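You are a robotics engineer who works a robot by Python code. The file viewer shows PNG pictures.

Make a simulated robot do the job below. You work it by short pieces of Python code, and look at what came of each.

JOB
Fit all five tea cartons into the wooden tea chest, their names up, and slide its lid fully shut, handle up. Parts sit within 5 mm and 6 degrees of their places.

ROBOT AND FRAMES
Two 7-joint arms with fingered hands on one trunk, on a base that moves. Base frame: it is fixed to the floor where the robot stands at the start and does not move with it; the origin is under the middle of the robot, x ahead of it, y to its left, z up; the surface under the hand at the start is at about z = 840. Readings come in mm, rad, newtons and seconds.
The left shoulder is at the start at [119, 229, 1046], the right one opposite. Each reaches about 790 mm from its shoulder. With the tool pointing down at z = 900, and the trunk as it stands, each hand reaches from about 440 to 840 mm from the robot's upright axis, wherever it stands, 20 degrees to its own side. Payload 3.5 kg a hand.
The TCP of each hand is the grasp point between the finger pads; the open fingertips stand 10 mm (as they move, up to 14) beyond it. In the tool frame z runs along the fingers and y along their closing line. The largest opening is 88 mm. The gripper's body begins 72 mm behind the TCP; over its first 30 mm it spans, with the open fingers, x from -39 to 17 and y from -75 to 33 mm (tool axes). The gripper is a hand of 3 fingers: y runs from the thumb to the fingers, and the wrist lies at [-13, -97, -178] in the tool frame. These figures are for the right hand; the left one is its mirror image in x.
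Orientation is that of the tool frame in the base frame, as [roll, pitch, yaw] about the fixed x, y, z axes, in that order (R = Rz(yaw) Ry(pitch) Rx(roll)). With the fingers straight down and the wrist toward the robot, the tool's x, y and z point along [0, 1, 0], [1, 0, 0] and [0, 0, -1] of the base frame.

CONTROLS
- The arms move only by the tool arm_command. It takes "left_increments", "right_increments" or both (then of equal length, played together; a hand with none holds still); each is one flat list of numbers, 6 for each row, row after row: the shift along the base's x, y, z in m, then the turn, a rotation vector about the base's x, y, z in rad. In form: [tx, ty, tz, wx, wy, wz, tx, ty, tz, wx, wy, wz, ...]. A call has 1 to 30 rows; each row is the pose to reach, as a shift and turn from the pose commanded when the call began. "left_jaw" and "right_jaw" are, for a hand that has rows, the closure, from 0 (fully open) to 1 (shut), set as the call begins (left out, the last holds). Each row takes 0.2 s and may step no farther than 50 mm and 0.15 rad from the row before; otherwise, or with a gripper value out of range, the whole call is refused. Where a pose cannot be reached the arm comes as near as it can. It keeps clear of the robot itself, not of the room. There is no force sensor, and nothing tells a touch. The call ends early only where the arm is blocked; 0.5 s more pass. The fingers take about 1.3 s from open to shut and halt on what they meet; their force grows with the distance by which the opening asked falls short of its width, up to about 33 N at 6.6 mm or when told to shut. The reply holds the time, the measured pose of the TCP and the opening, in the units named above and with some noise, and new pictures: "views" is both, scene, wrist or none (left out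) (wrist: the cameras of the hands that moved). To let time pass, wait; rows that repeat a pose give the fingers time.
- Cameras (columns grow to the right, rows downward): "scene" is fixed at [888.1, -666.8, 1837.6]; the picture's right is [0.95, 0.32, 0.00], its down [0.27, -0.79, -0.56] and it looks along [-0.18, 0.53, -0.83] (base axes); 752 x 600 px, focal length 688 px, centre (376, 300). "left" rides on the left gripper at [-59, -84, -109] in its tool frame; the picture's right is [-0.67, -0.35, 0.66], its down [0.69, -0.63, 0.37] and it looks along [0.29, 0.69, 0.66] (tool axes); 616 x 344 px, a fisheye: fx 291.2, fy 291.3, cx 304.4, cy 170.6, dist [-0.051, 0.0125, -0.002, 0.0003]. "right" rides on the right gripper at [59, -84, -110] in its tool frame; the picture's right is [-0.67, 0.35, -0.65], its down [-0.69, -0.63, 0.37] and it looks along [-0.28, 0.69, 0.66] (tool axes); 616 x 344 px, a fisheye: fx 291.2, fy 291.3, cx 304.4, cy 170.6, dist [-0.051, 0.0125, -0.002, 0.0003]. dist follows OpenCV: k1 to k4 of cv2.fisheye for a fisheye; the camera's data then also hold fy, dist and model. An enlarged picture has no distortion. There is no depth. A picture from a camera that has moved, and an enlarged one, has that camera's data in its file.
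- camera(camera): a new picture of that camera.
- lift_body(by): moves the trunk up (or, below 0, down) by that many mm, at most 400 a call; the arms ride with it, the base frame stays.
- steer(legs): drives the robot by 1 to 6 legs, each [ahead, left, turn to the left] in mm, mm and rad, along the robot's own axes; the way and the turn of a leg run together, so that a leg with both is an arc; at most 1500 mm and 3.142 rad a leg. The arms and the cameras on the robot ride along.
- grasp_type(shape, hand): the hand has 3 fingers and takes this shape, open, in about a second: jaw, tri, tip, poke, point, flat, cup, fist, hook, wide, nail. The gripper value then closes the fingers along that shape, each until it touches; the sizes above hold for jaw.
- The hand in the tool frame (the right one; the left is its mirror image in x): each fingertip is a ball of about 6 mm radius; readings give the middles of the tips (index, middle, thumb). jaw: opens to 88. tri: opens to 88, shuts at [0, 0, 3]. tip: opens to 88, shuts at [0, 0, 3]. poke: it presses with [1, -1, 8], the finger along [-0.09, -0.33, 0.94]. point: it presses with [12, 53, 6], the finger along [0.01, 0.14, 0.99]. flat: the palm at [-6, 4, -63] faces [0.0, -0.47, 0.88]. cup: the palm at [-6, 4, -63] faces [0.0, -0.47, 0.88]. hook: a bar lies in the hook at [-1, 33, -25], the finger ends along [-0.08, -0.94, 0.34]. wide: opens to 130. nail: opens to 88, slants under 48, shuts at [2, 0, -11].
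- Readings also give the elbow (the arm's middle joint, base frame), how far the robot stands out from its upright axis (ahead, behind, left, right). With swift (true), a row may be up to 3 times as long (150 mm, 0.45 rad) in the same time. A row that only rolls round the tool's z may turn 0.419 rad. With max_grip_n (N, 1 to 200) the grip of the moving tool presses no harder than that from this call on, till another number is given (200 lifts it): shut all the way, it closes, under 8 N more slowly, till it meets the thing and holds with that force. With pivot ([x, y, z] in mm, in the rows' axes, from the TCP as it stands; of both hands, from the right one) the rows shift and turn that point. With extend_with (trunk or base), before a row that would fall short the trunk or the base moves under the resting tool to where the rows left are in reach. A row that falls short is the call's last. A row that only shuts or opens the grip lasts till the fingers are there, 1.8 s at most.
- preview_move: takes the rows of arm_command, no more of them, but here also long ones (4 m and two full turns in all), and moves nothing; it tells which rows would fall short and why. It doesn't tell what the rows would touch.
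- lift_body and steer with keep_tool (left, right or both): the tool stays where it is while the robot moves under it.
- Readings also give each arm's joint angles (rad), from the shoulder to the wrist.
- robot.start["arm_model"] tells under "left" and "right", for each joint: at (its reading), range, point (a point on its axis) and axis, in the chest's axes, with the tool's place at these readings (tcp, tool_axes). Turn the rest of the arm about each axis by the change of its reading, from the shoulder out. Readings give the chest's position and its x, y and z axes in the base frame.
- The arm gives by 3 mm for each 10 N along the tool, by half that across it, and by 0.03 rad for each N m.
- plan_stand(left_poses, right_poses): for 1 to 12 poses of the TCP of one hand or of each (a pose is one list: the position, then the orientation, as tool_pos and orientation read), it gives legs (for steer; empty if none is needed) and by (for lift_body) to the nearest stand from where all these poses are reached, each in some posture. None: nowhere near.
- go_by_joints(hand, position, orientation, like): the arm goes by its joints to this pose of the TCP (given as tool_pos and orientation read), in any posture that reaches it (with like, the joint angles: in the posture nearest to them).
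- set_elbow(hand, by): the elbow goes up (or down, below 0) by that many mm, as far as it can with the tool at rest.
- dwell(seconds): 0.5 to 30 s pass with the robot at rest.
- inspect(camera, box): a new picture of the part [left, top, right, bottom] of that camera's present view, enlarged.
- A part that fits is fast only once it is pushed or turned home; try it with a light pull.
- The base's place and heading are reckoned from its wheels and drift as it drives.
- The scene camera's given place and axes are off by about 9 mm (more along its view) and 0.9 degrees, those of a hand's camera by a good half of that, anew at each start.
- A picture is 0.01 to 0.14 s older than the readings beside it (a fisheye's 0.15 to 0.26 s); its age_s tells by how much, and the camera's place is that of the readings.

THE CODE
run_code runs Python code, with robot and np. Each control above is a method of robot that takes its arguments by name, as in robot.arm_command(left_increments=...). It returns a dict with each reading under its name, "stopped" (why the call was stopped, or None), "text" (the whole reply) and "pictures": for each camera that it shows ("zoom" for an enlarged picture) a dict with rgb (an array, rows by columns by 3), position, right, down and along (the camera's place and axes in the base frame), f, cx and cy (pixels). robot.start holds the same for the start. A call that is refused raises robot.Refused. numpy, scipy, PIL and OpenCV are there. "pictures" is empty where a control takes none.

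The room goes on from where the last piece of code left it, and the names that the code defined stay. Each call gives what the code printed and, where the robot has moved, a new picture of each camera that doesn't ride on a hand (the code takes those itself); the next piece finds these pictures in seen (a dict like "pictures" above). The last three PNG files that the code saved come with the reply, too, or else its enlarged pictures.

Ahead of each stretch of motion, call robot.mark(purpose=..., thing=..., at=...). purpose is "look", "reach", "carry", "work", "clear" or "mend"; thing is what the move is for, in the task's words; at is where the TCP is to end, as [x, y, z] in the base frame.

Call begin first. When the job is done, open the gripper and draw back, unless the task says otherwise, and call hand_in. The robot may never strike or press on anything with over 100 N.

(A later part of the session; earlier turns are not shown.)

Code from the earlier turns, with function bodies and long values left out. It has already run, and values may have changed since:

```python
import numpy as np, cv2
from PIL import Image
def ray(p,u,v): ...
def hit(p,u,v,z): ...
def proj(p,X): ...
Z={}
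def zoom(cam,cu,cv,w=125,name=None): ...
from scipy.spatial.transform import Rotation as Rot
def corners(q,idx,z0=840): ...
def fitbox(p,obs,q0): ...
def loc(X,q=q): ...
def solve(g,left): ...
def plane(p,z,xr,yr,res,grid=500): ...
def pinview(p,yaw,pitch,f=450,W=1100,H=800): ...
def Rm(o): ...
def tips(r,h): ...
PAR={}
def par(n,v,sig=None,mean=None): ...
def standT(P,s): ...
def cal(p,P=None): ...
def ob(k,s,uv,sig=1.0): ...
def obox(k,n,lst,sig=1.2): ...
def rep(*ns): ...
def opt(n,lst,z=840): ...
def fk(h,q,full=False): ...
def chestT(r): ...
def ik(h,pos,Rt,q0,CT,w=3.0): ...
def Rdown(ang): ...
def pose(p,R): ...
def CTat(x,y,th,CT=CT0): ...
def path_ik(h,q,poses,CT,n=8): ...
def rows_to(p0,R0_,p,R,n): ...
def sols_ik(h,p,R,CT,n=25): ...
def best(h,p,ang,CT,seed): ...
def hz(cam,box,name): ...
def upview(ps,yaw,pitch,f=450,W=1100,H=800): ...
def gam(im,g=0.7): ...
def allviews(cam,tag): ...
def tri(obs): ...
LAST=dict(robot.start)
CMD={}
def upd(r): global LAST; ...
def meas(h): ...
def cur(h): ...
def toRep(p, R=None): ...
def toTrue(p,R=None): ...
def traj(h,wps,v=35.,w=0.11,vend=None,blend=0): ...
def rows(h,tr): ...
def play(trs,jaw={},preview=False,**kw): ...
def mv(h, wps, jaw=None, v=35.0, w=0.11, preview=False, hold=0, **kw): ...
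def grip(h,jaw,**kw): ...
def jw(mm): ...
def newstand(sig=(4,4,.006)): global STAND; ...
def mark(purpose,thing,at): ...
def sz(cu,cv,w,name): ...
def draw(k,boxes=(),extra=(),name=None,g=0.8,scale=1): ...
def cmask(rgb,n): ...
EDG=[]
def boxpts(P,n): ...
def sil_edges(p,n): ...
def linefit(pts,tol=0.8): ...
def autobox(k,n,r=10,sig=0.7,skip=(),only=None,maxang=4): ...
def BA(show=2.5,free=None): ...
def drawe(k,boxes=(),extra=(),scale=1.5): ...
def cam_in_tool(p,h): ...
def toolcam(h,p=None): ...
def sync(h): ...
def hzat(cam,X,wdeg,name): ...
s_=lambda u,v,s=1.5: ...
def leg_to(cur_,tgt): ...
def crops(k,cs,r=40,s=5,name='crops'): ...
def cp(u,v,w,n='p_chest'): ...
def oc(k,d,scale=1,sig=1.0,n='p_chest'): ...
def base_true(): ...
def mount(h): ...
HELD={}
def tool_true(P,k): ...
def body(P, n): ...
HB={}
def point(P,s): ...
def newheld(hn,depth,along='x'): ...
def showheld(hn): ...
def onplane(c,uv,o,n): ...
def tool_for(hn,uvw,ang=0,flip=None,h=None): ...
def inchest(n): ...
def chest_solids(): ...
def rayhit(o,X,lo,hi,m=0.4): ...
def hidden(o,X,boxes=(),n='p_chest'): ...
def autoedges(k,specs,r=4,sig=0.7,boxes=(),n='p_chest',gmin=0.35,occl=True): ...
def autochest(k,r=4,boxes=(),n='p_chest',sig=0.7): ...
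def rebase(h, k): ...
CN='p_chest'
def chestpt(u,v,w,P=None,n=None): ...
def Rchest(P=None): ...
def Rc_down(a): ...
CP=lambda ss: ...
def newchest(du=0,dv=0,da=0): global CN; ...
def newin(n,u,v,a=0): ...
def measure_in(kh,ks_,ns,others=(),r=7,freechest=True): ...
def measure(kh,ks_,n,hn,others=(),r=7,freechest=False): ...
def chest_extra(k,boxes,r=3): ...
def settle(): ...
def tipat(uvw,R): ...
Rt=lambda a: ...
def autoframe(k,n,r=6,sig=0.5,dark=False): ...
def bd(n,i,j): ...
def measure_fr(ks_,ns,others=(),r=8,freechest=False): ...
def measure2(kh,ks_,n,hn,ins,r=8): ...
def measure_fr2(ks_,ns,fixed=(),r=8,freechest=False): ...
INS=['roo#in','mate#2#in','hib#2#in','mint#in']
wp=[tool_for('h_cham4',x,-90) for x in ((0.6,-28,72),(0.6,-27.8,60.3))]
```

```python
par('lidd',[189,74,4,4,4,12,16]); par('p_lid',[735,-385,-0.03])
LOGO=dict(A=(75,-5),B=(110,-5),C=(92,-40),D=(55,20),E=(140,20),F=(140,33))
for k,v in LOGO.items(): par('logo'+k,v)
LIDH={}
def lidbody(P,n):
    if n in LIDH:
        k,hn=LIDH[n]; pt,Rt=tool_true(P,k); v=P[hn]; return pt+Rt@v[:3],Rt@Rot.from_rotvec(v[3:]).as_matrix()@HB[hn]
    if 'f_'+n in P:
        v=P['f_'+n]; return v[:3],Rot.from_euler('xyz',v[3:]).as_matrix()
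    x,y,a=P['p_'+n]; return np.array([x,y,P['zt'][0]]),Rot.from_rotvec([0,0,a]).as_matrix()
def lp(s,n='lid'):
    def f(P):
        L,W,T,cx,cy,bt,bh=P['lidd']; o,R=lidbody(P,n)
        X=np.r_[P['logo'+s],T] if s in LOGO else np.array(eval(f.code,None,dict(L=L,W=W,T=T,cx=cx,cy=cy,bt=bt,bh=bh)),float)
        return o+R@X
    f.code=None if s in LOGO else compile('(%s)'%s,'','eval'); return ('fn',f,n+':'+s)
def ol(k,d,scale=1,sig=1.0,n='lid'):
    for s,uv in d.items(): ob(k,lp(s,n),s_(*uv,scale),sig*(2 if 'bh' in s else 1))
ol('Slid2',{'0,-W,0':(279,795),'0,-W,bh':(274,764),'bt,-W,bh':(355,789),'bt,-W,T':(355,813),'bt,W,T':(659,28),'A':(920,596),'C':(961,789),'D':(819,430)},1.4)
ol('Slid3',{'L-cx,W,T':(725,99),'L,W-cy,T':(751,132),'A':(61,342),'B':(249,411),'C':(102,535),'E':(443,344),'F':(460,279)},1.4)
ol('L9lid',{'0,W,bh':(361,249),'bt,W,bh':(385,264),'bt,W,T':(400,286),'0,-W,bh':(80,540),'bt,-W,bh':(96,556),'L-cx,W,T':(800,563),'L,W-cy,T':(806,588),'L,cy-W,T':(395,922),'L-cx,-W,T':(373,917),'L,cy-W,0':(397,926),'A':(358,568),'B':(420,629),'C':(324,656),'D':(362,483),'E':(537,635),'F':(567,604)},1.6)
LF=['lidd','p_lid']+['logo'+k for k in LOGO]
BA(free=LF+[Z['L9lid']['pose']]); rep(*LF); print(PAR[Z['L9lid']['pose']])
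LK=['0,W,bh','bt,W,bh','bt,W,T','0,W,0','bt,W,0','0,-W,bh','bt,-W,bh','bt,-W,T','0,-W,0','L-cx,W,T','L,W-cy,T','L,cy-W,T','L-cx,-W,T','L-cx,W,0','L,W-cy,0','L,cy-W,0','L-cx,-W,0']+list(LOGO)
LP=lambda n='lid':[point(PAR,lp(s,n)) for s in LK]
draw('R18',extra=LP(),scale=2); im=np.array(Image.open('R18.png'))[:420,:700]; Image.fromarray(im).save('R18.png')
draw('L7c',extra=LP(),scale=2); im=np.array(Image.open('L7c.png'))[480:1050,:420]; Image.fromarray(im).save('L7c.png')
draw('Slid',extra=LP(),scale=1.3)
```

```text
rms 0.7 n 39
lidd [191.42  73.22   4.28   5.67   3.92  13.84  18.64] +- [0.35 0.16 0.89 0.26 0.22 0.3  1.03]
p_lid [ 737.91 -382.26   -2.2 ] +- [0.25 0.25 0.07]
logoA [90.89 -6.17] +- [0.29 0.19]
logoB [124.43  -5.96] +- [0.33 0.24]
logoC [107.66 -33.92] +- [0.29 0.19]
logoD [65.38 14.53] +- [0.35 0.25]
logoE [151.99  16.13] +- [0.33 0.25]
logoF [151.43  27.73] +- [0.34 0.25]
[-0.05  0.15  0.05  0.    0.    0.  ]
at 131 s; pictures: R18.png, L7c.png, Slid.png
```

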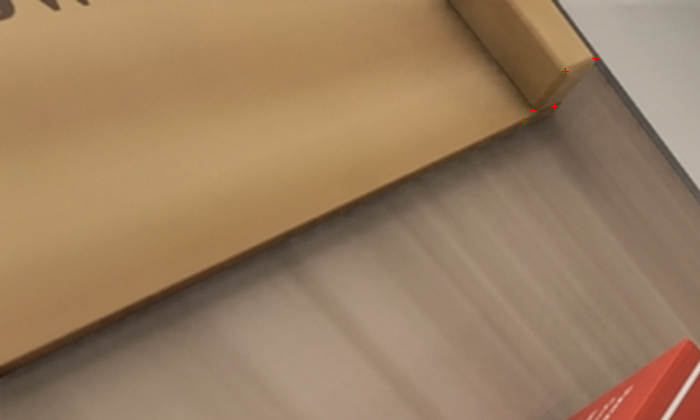

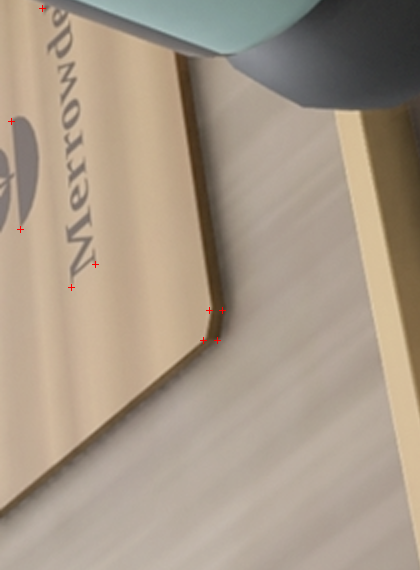

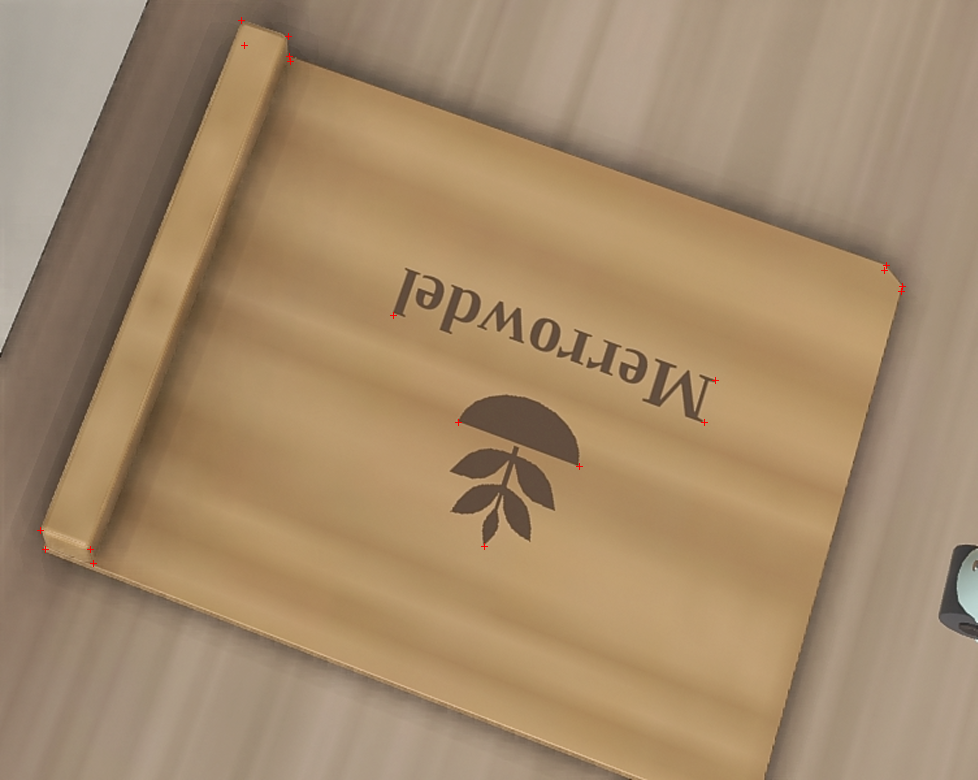

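```python
hzat('right',chestpt(72,92,53),7,'R31'); print(Z['R31']['f'])
uv=proj(cal(Z['R31']),chestpt(72,92,53))[0]; crops('R31',[uv],r=60,s=7,name='c1')
hzat('left',chestpt(-72,88,53),8,'L20'); uv=proj(cal(Z['L20']),chestpt(-72,88,53))[0]; crops('L20',[uv],r=130,s=3,name='c2')
crops('R10',[s_(140,295)],r=50,s=8,name='c3')
```

```text
right centre 275 74
2298.0
crop origin 256 260 scale 7
left centre 377 35
crop origin 176 219 scale 3
crop origin 43 146 scale 8
at 131 s; pictures: c1.png, c2.png, c3.png
```

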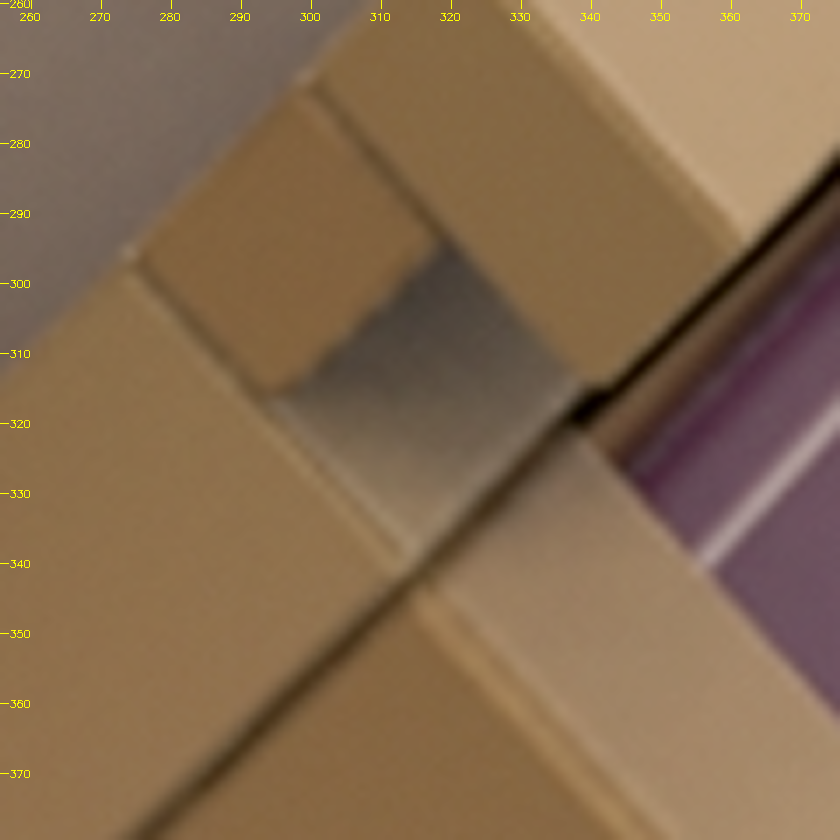

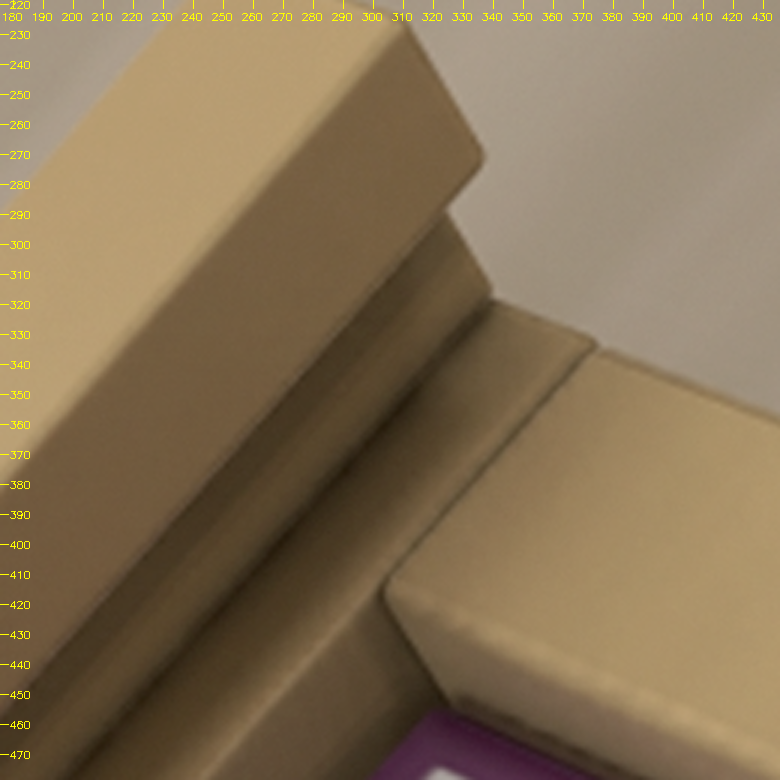

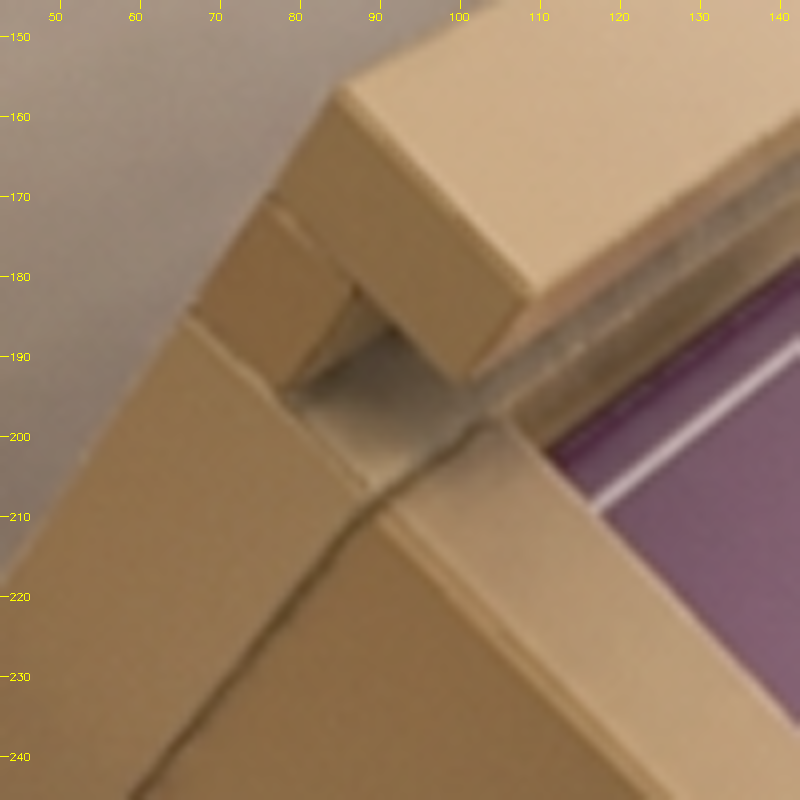

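```python
rebase('left','L19'); p0,R0_=toTrue(*CMD['left'])
o,Rl=lidbody(PAR,'lid'); Rg=Rdown(np.degrees(PAR['p_lid'][2])+180); pg=o+Rl@[6.9,0,15.0]-Rg[:,0]*1.0; print(pg)
mark('reach','lid',pg)
wp=[(p0+[0,0,32],R0_),([900,-270,935],Rg),(pg+[18,12,50],Rg),(pg+[0,0,22],Rg)]
mv('left',wp,preview=True); mv('left',wp,jaw=jw(32),v=[20,38,38,12],hold=3); print(LAST['left_fingertips'])
hzat('left',pg+[20,0,-5],66,'L21'); sz(385,505,150,'S29')
LE=[('0,W,bh','0,-W,bh'),('bt,W,T','L-cx,W,T'),('bt,-W,0','L-cx,-W,0')]
draw('L21',extra=LP(),scale=1.5); draw('S29',extra=LP()+[toTrue(t)[0] for t in tips(LAST,'left')],scale=1.3)
```

```text
[ 744.84 -381.53  855.18]
13 rows: every row is in reach
left fingertips at the last pose, as now bent (base frame): [[620.0, -370.0, 873.0], [618.0, -384.0, 873.0], [670.0, -381.0, 873.0]]
left at [ 643.6 -378.5  877.6] err [-0.02 -0.47  0.42] [ 0.19  0.19 -0.12] grip 31.1 q [ 1.73  1.12 -1.35  1.13  1.71 -1.11  0.81]
[[-4.1, 21.0, 4.3], [8.4, 22.3, 3.0], [1.3, -23.2, 2.2]]
left centre 342 266
at 135 s; pictures: scene, L21.png, S29.png
```

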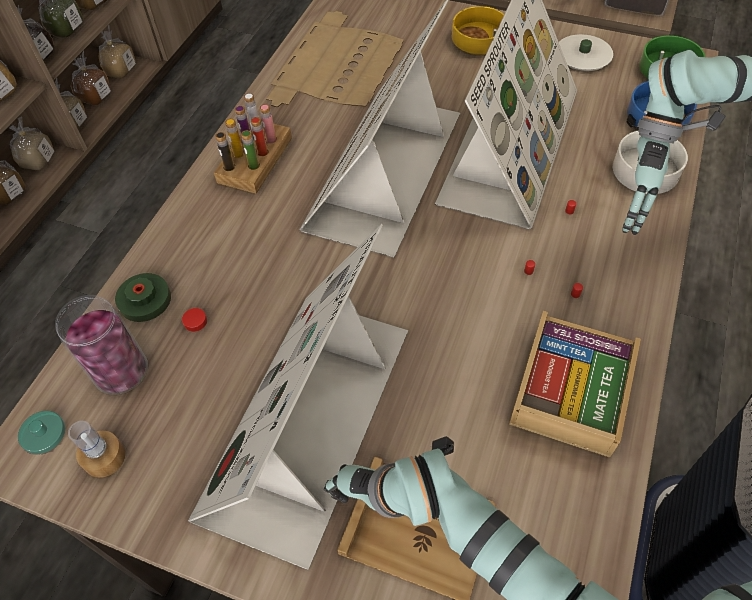

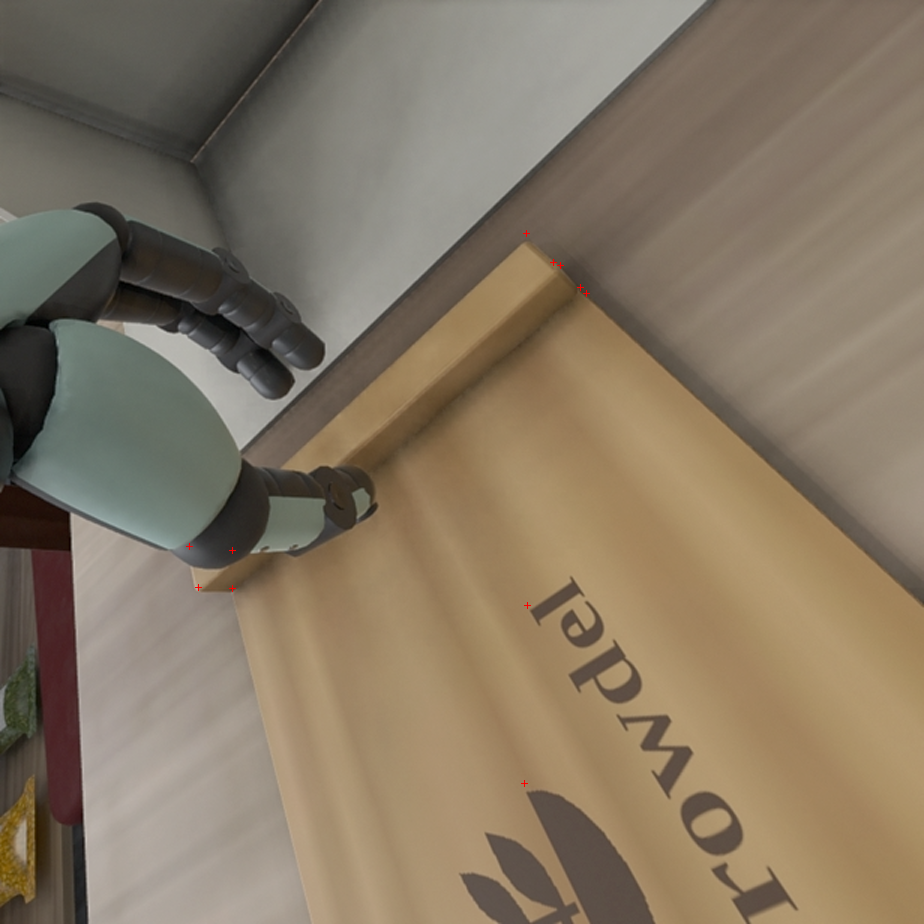

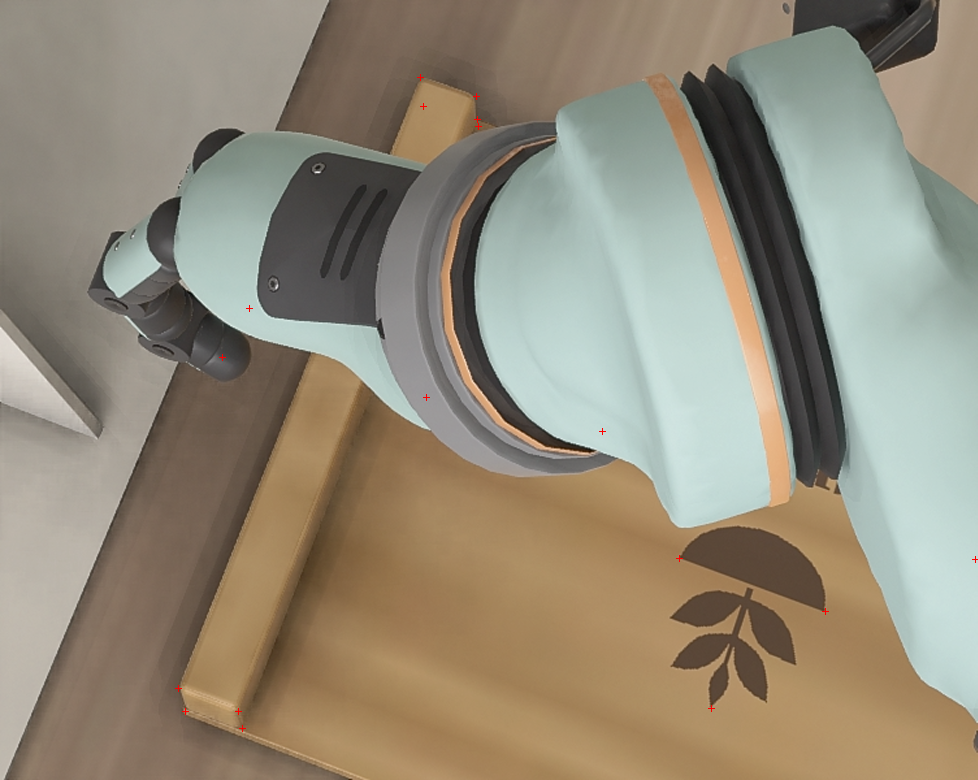

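```python
ol('L21',{'D':(529,611),'A':(526,791),'0,W,bh':(527,239),'bt,W,T':(581,293),'bt,-W,T':(232,592),'bt,-W,bh':(195,591)},1.5)
def autolid(k,n,specs,r=4): return autoedges(k,[(lp(a,n),lp(b,n)) for a,b in specs],r,0.7,occl=False)
BA(free=[Z['L21']['pose']])
print(autolid('L21','lid',[('bt,W,T','L-cx,W,T'),('bt,-W,T','L-cx,-W,T')]), autolid('Slid','lid',[('bt,W,T','L-cx,W,T'),('L,W-cy,T','L,cy-W,T')]), autolid('L9lid','lid',[('bt,W,T','L-cx,W,T'),('L,W-cy,T','L,cy-W,T')],3))
ol('L7c',{'L-cx,W,T':(209,480+310),'L,W-cy,T':(204,480+341),'L-cx,W,0':(222,480+310),'L,W-cy,0':(218,480+341)},2.0)
BA(free=LF+[Z['L21']['pose'],Z['L9lid']['pose']]); rep('lidd','p_lid'); print(PAR[Z['L21']['pose']],tool_true(PAR,'L21')[0])
o,Rl=lidbody(PAR,'lid'); Rg=Rdown(np.degrees(PAR['p_lid'][2])+180); pg=o+Rl@[6.9,0,15.0]-Rg[:,0]*1.0+Rg[:,1]*0.8; print(pg)
```

```text
rms 0.49 n 6
['lid:bt,W,T|lid:L-cx,W,T', 'lid:bt,-W,T|lid:L-cx,-W,T'] ['lid:bt,W,T|lid:L-cx,W,T', 'lid:L,W-cy,T|lid:L,cy-W,T'] ['lid:bt,W,T|lid:L-cx,W,T', 'lid:L,W-cy,T|lid:L,cy-W,T']
rms 0.63 n 55
lidd [191.39  73.23   4.11   5.68   3.88  13.79  18.71] +- [0.27 0.1  0.31 0.2  0.2  0.28 0.66]
p_lid [ 737.94 -382.27   -2.2 ] +- [0.24 0.13 0.05]
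[-0.71  0.45  0.21  0.    0.   -0.  ] [ 744.16 -381.04  876.41]
[ 744.07 -381.51  855.18]
at 135 s; pictures: none, as the robot has not moved
```

```python
rebase('left','L21')
mv('left',[(pg+[0,0,6],Rg),(pg,Rg)],v=[10,4])
grip('left',1.0,max_grip_n=33); print(LAST['left_fingertips'])
hzat('left',pg+[20,0,-5],66,'L22'); draw('L22',extra=LP(),scale=1.5)
mark('carry','lid',chestpt(0,92+184,66))
mv('left',[(pg+[0,0,18],Rg)],v=6,hold=2); print(LAST['left_fingertips'])
hzat('left',pg+[20,0,13],66,'L23'); sz(420,520,180,'S30')
HB['h_lid']=Rg.T@Rl; HB['h_lid']=np.round(HB['h_lid']); print(HB['h_lid'])
par('h_lid',np.r_[Rg.T@(o-pg),0,0,0],[4,4,4,.1,.1,.1]); LIDH['lid#a']=('L23','h_lid')
draw('L23',extra=LP('lid#a'),scale=1.5); draw('S30',extra=LP('lid#a'),scale=1.3)
```

```text
left at [ 644.9 -379.2  855.6] err [ 2.05 -1.24  0.42] [-0.48 -0.16 -0.12] grip 31.1 q [ 1.71  1.1  -1.39  1.13  1.68 -1.05  0.81]
left at [ 644.8 -379.2  855.5] err [ 1.95 -1.24  0.32] [-0.31 -0.17 -0.12] grip 8.9 q [ 1.71  1.1  -1.39  1.13  1.68 -1.05  0.81]
[[-5.5, 6.6, 3.5], [9.2, 8.0, 2.2], [0.9, -13.7, 1.5]]
left centre 318 259
left at [ 644.7 -378.5  874.2] err [ 1.85 -0.54  1.02] [-0.29 -0.06 -0.12] grip 5.5 q [ 1.74  1.11 -1.38  1.13  1.71 -1.1   0.81]
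[[-4.4, 7.2, 3.4], [10.3, 7.9, 2.9], [-0.6, -11.8, 1.9]]
left centre 317 260
[[-0. -1.  0.]
 [-1.  0.  0.]
 [ 0.  0. -1.]]
at 140 s; pictures: scene, L22.png, L23.png, S30.png
```

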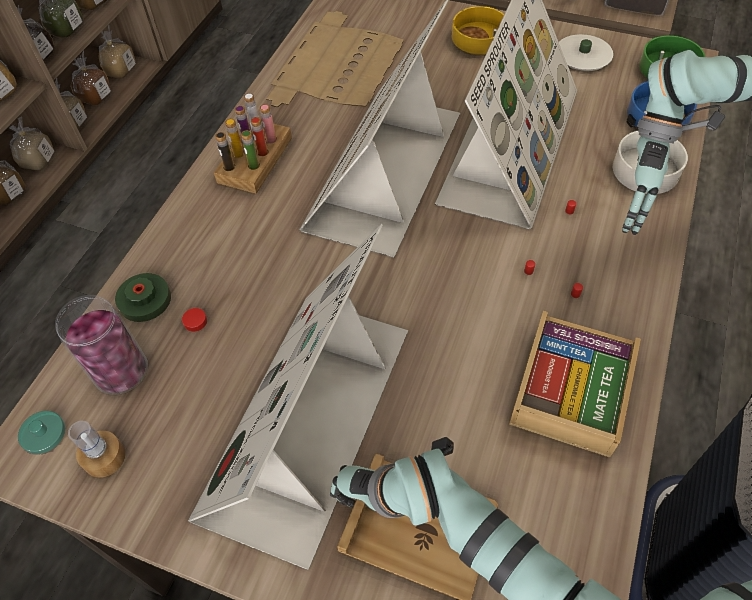

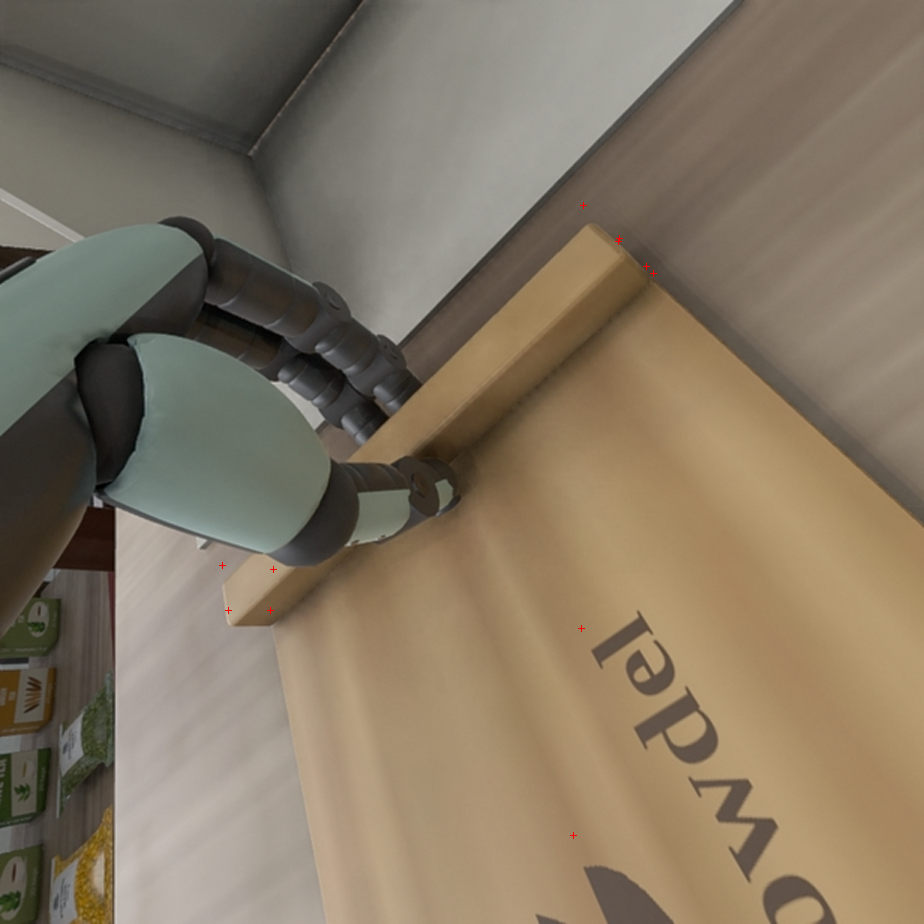

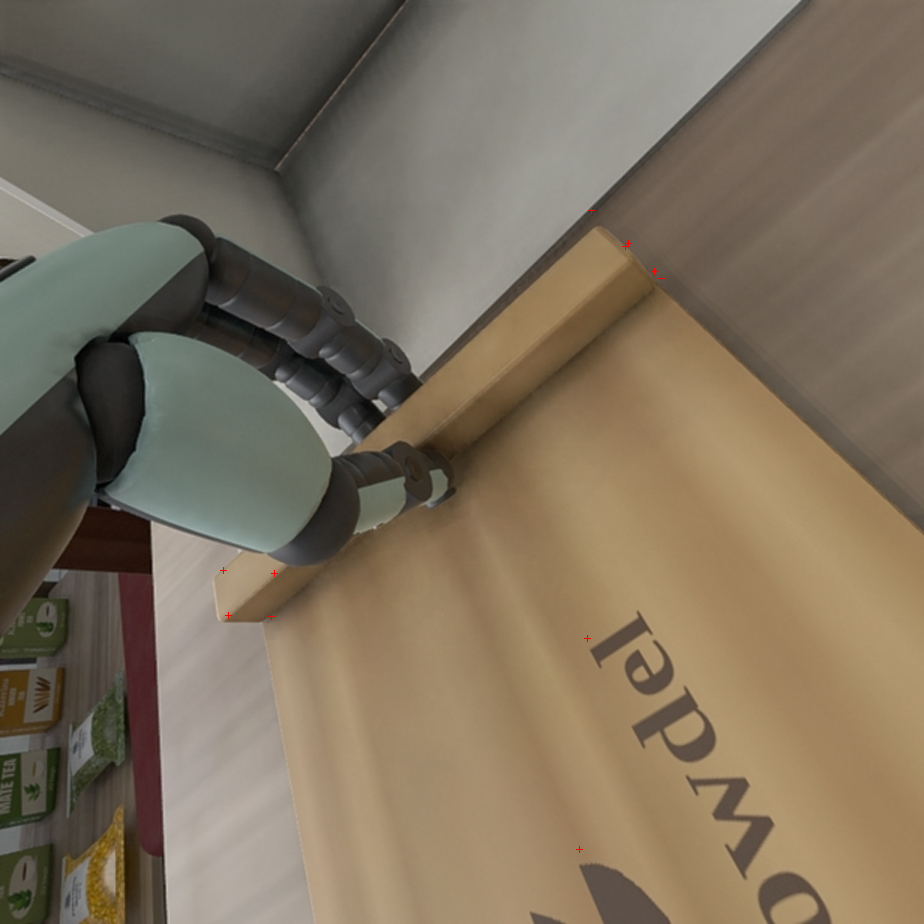

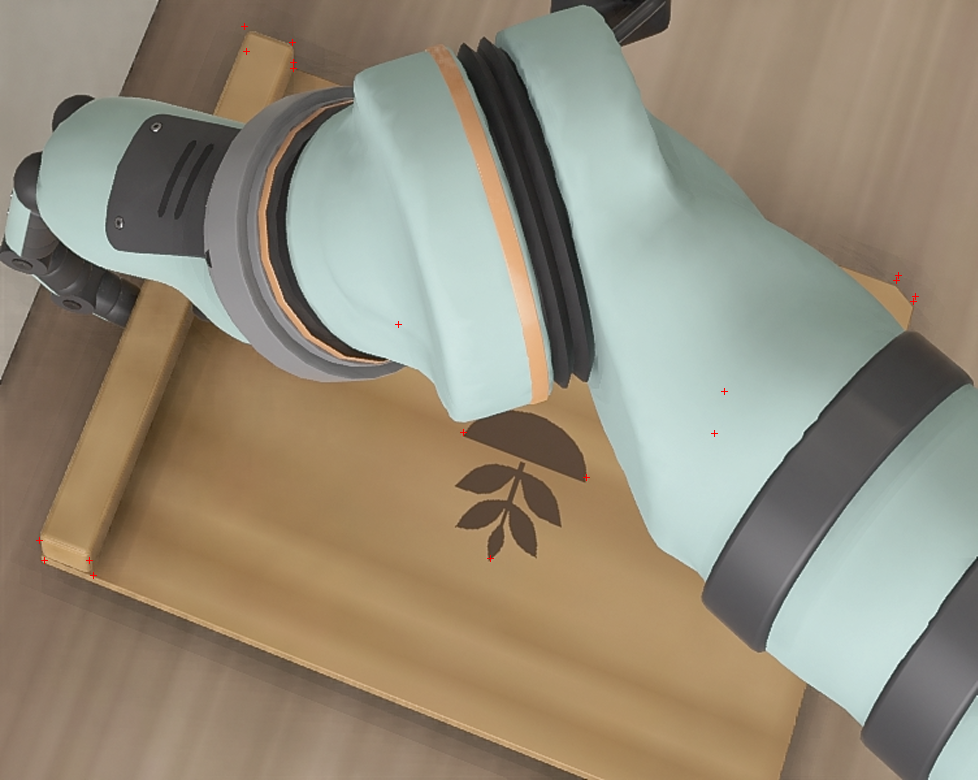

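```python
ol('L23',{'D':(591,652),'A':(579,865),'0,W,bh':(597,224),'bt,W,T':(655,287),'bt,-W,T':(263,622),'bt,-W,bh':(217,621)},1.5,n='lid#a')
ol('S30',{'A':(464,434),'B':(586,483),'C':(490,560),'L-cx,W,T':(896,286),'L,W-cy,T':(913,307),'0,-W,0':(45,563),'0,-W,bh':(40,540)},1.3,n='lid#a')
fr=['h_lid',Z['L23']['pose']]; BA(free=fr)
SIDE=[('bt,W,T','L-cx,W,T'),('bt,-W,T','L-cx,-W,T')]
print(autolid('L23','lid#a',SIDE,3)); BA(free=fr); showheld('h_lid')
def lidstate(n):
    o,R=lidbody(PAR,n); Rc=Rchest(); c=chestpt(0,0,0); L,W,T,cx,cy,bt,bh=PAR['lidd']
    f=lambda X:Rc.T@(o+R@np.array(X)-c)
    print(n,'back mid',f([0,0,0]),'front mid',f([L,0,0]),'front corners',f([L,W-cy,0]),f([L,cy-W,0]),'rpy',np.degrees(Rot.from_matrix(Rc.T@R).as_euler('xyz')))
lidstate('lid#a'); draw('L23',extra=LP('lid#a'),scale=1.5)
```

```text
rms 1.0 n 13
  big S30 ['lid#a:A'] [-0.1   2.52]
['lid#a:bt,W,T|lid#a:L-cx,W,T', 'lid#a:bt,-W,T|lid#a:L-cx,-W,T']
rms 0.94 n 15
  big S30 ['lid#a:A'] [-0.09  2.51]
h_lid [ 2.81  4.49 15.22] [-0.54  2.25  0.02] +- [0.16 0.14 0.4 ] [0.3  0.23 0.12]
lid#a back mid [-252.05 -296.4    17.4 ] front mid [ -60.68 -295.5    15.17] front corners [ -61.04 -226.21   12.09] [ -60.32 -364.78   18.24] rpy [-2.54  0.67  0.27]
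at 140 s; pictures: L23.png
```

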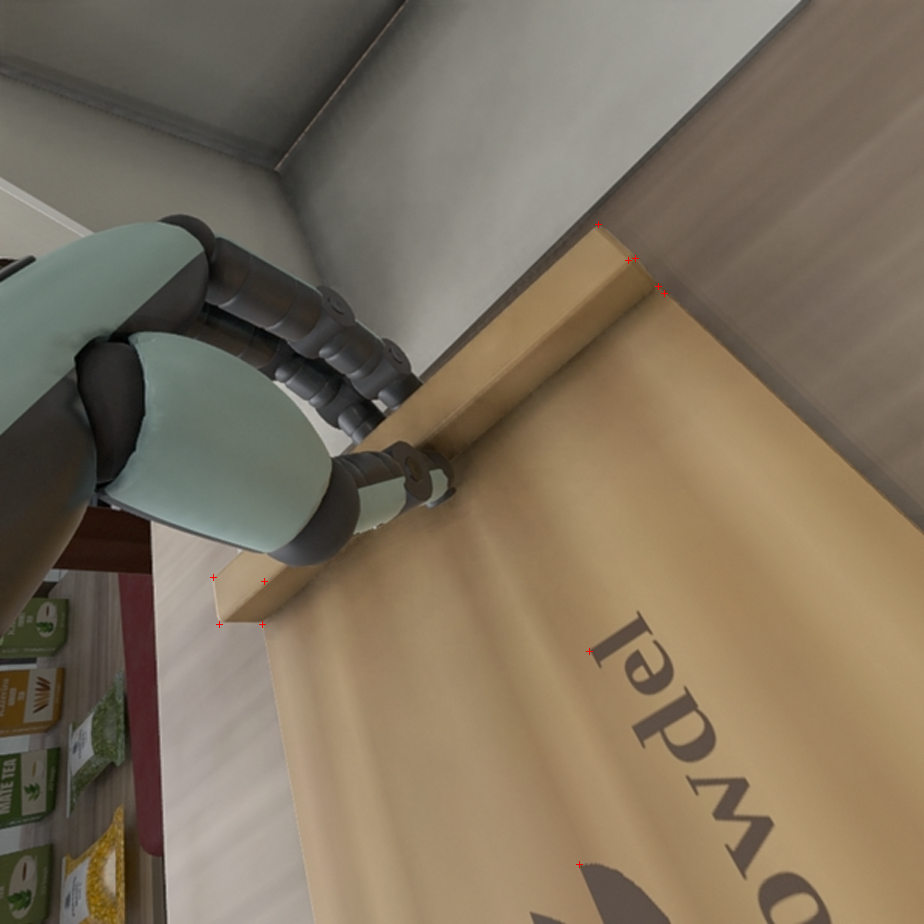

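```python
def tool_for_lid(hn,front,pitch=0,roll=0,yaw=0):  # middle of the lid's lower front edge at chest uvw; pitch>0 = nose down
    v=PAR[hn]; Rh_=Rot.from_rotvec(v[3:]).as_matrix()@HB[hn]
    Rb=Rchest()@Rot.from_euler('xyz',np.radians([roll,pitch,-90+yaw])).as_matrix(); Rt=Rb@Rh_.T
    o=chestpt(*front)-Rb@[PAR['lidd'][0],0,0]; return o-Rt@v[:3],Rt
pf,Rf=tool_for_lid('h_lid',(0,101,57),0.5); print(pf,Rf[:,1])
rebase('left','L23'); CMD['right']=((toolcam('right')[0]+meas('right')[0])/2,toolcam('right')[1])
wl=[(pg+[15,10,75],Rg),([810,-300,945],Rdown(168)),([905,-70,950],Rdown(128)),(pf+[-8,-15,28],Rf),(pf,Rf)]
tl=traj('left',[toRep(*w) for w in wl],v=[22,35,38,35,12],w=0.09); tl+=[tl[-1]]*3
trr=traj('right',[toRep([1095,410,1000],Rdown(245))],v=30)
print(len(tl),len(trr))
play({'left':tl[:30],'right':trr},preview=True)
```

```text
[1020.13  188.72  914.17] [ 0.05  1.   -0.  ]
28 9
28 rows: right hand would fall short: row 5, 6, 7, 8, 9, 10, 11, 12, 13, 14, 15, 16, 17, 18, 19, 20, 21, 22, 23, 24, 25, 26, 27, 28 (row 5: joint 5 at its end (1 is at the shoulder); short by 19.0 mm and 0.017 rad; another posture of the arm reaches the last pose; with extend_with the robot looks for a place from which the rows are in reach)
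left fingertips at the last pose, as now bent (base frame): [[963.0, 177.0, 912.0], [949.0, 180.0, 911.0], [956.0, 159.0, 912.0]]
right fingertips at the last pose, as now bent (base frame): [[1026.0, 340.0, 999.0], [1012.0, 346.0, 999.0], [1071.0, 433.0, 1001.0]]
at 140 s; pictures: scene
```

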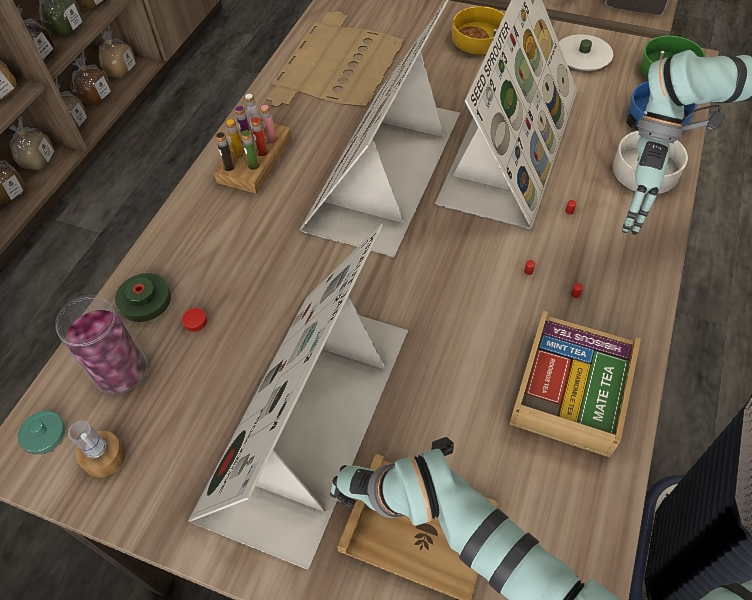

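```python
for tgt,yaw in (([1120,390,985],220),([1120,390,985],205)):
    trr=traj('right',[toRep(tgt,Rdown(yaw))],v=30)
    play({'left':tl,'right':trr},preview=True)
```

```text
28 rows: every row is in reach
left fingertips at the last pose, as now bent (base frame): [[963.0, 177.0, 912.0], [949.0, 180.0, 911.0], [956.0, 159.0, 912.0]]
right fingertips at the last pose, as now bent (base frame): [[1031.0, 331.0, 984.0], [1021.0, 343.0, 984.0], [1111.0, 396.0, 986.0]]
28 rows: every row is in reach
left fingertips at the last pose, as now bent (base frame): [[963.0, 177.0, 912.0], [949.0, 180.0, 911.0], [956.0, 159.0, 912.0]]
right fingertips at the last pose, as now bent (base frame): [[1024.0, 343.0, 984.0], [1017.0, 356.0, 984.0], [1118.0, 384.0, 986.0]]
at 140 s; pictures: scene
```

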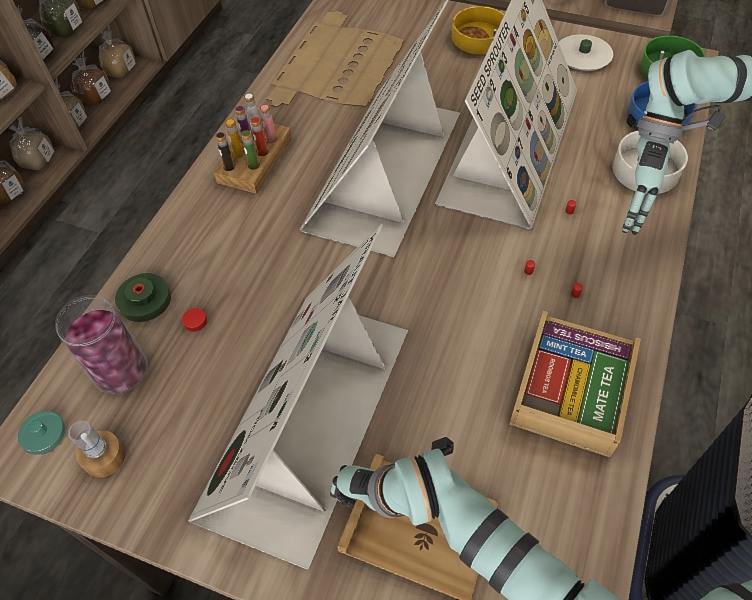

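```python
sz(576,385,175,'S31'); ALL=INS+['cham#in']
EDG[:]=[e for e in EDG if not(e[1][0]=='fn' and e[1][2].startswith('cham#in') and e[0] in('L19','R30'))]
measure_fr2(['S31'],ALL,r=4,freechest=True); rep(CN); draw('S31',scale=1.2)
trr=traj('right',[toRep([1120,390,985],Rdown(220))],v=30)
play({'left':tl,'right':trr}); print(LAST['left_fingertips'],LAST['left_elbow'])
```

```text
rms 0.81 n 527
  big S22 ['hib#2#in frame -1 -1', 'hib#2#in frame -1 1'] [-2.02 -1.35]
  big L16 ['ui,vi,hl', '-ui,vi,hl'] [-2.92 -1.15]
  big R27 ['-W,L,H', '-W,-L,H'] [-2.92  0.26]
  big S25 ['hib#2#in frame -1 -1', 'hib#2#in frame -1 1'] [-2.12 -1.2 ]
  big S28 ['hib#2#in frame -1 -1', 'hib#2#in frame -1 1'] [-2.12 -1.2 ]
rms 0.81 n 527
  big S22 ['hib#2#in frame -1 -1', 'hib#2#in frame -1 1'] [-2.02 -1.35]
  big L16 ['ui,vi,hl', '-ui,vi,hl'] [-2.92 -1.15]
  big R27 ['-W,L,H', '-W,-L,H'] [-2.92  0.26]
  big S25 ['hib#2#in frame -1 -1', 'hib#2#in frame -1 1'] [-2.12 -1.2 ]
  big S28 ['hib#2#in frame -1 -1', 'hib#2#in frame -1 1'] [-2.12 -1.2 ]
roo#in top middle uvw [-42.38 -14.66  47.1 ] rpy [ 0.    0.   90.67]
mate#2#in top middle uvw [ 43.15 -13.81  47.1 ] rpy [ 0.  0. 90.]
hib#2#in top middle uvw [-0.33 71.   47.1 ] rpy [ 0.    0.   -0.05]
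mint#in top middle uvw [-26.54  43.02  47.1 ] rpy [ 0.    0.   -0.27]
cham#in top middle uvw [  1.28 -28.04  47.1 ] rpy [ 0.    0.   90.11]
p_chest1 [1004.88  -98.74   -2.55] +- [0.01 0.02 0.01]
left at [957.3 170.2 913.7] err [ 0.46 -2.09 -0.47] [-0.38 -0.41  0.11] grip 5.4 q [ 2.04  0.03 -1.13  0.84  2.16 -1.31  0.  ]
right at [1069.1  365.7  985.9] err [-1.   -0.66  0.9 ] [-0.29  0.11 -0.1 ] grip 91.3 q [ 1.53  2.3  -1.23  1.83  2.88 -1.36 -0.52]
[[-4.4, 7.2, 3.4], [10.3, 7.9, 2.9], [-0.2, -12.9, 1.1]] [1020.8, -196.4, 1060.7]
at 146 s; pictures: scene, S31.png
```

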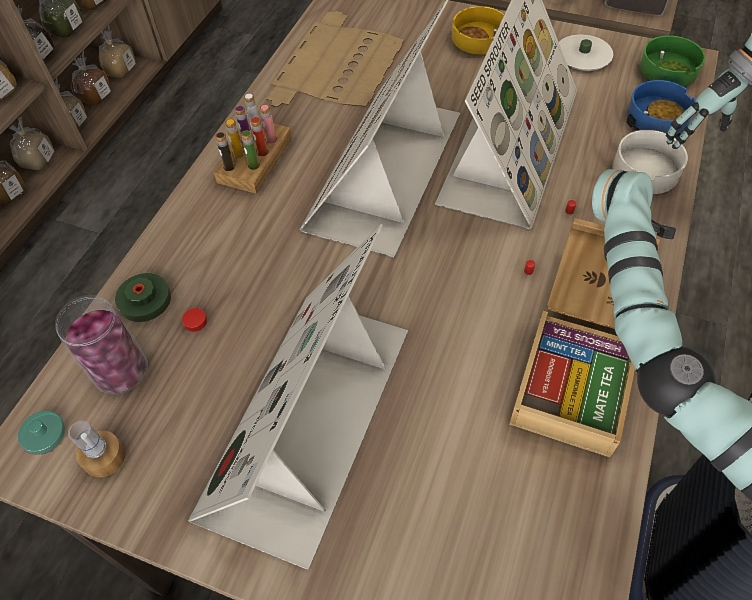

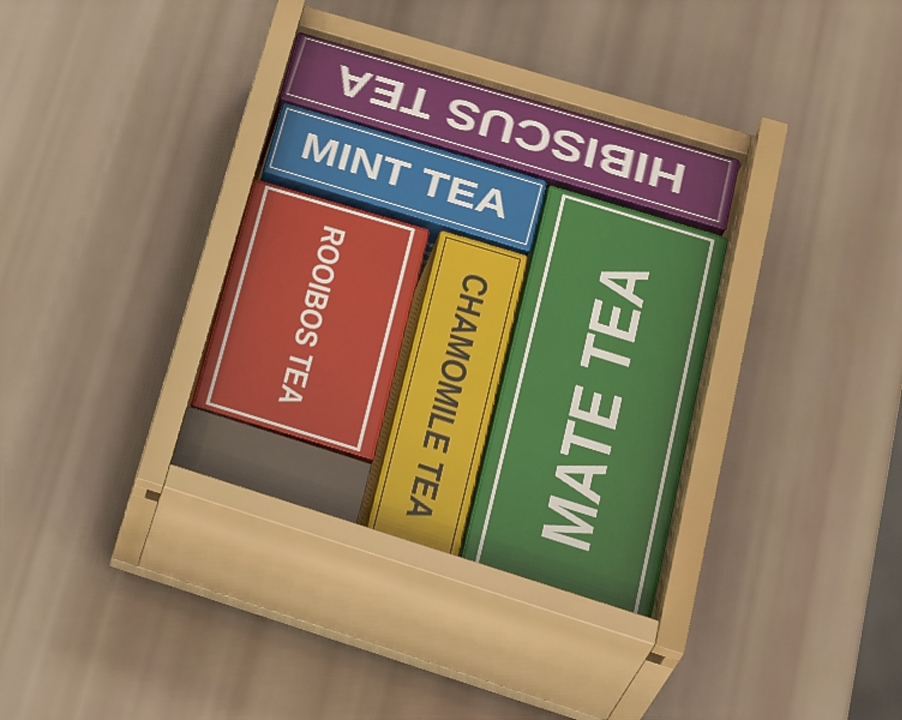

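```python
ptrue=toTrue(meas('left')[0])[0]
hzat('left',ptrue+[0,-25,-10],66,'L24'); hzat('right',chestpt(0,150,52),30,'R32'); sz(595,295,125,'S32')
HB['h_lid2']=HB['h_lid']; par('h_lid2',PAR['h_lid'].copy(),[4,4,4,.1,.1,.1]); LIDH['lid#b']=('L24','h_lid2')
mk=['W,L,H','-W,L,H','ui,L,H','-ui,L,H','ug,L,hg','ug,L,hgb','-ug,L,hg','-ug,L,hgb','W,L,0','-W,L,0']
for k in ('L24','R32'): draw(k,extra=LP('lid#b')+CP(mk),scale=1.6)
draw('S32',extra=LP('lid#b')+CP(mk),scale=1.4)
```

```text
left centre 331 271
right centre 247 -11
at 146 s; pictures: L24.png, R32.png, S32.png
```

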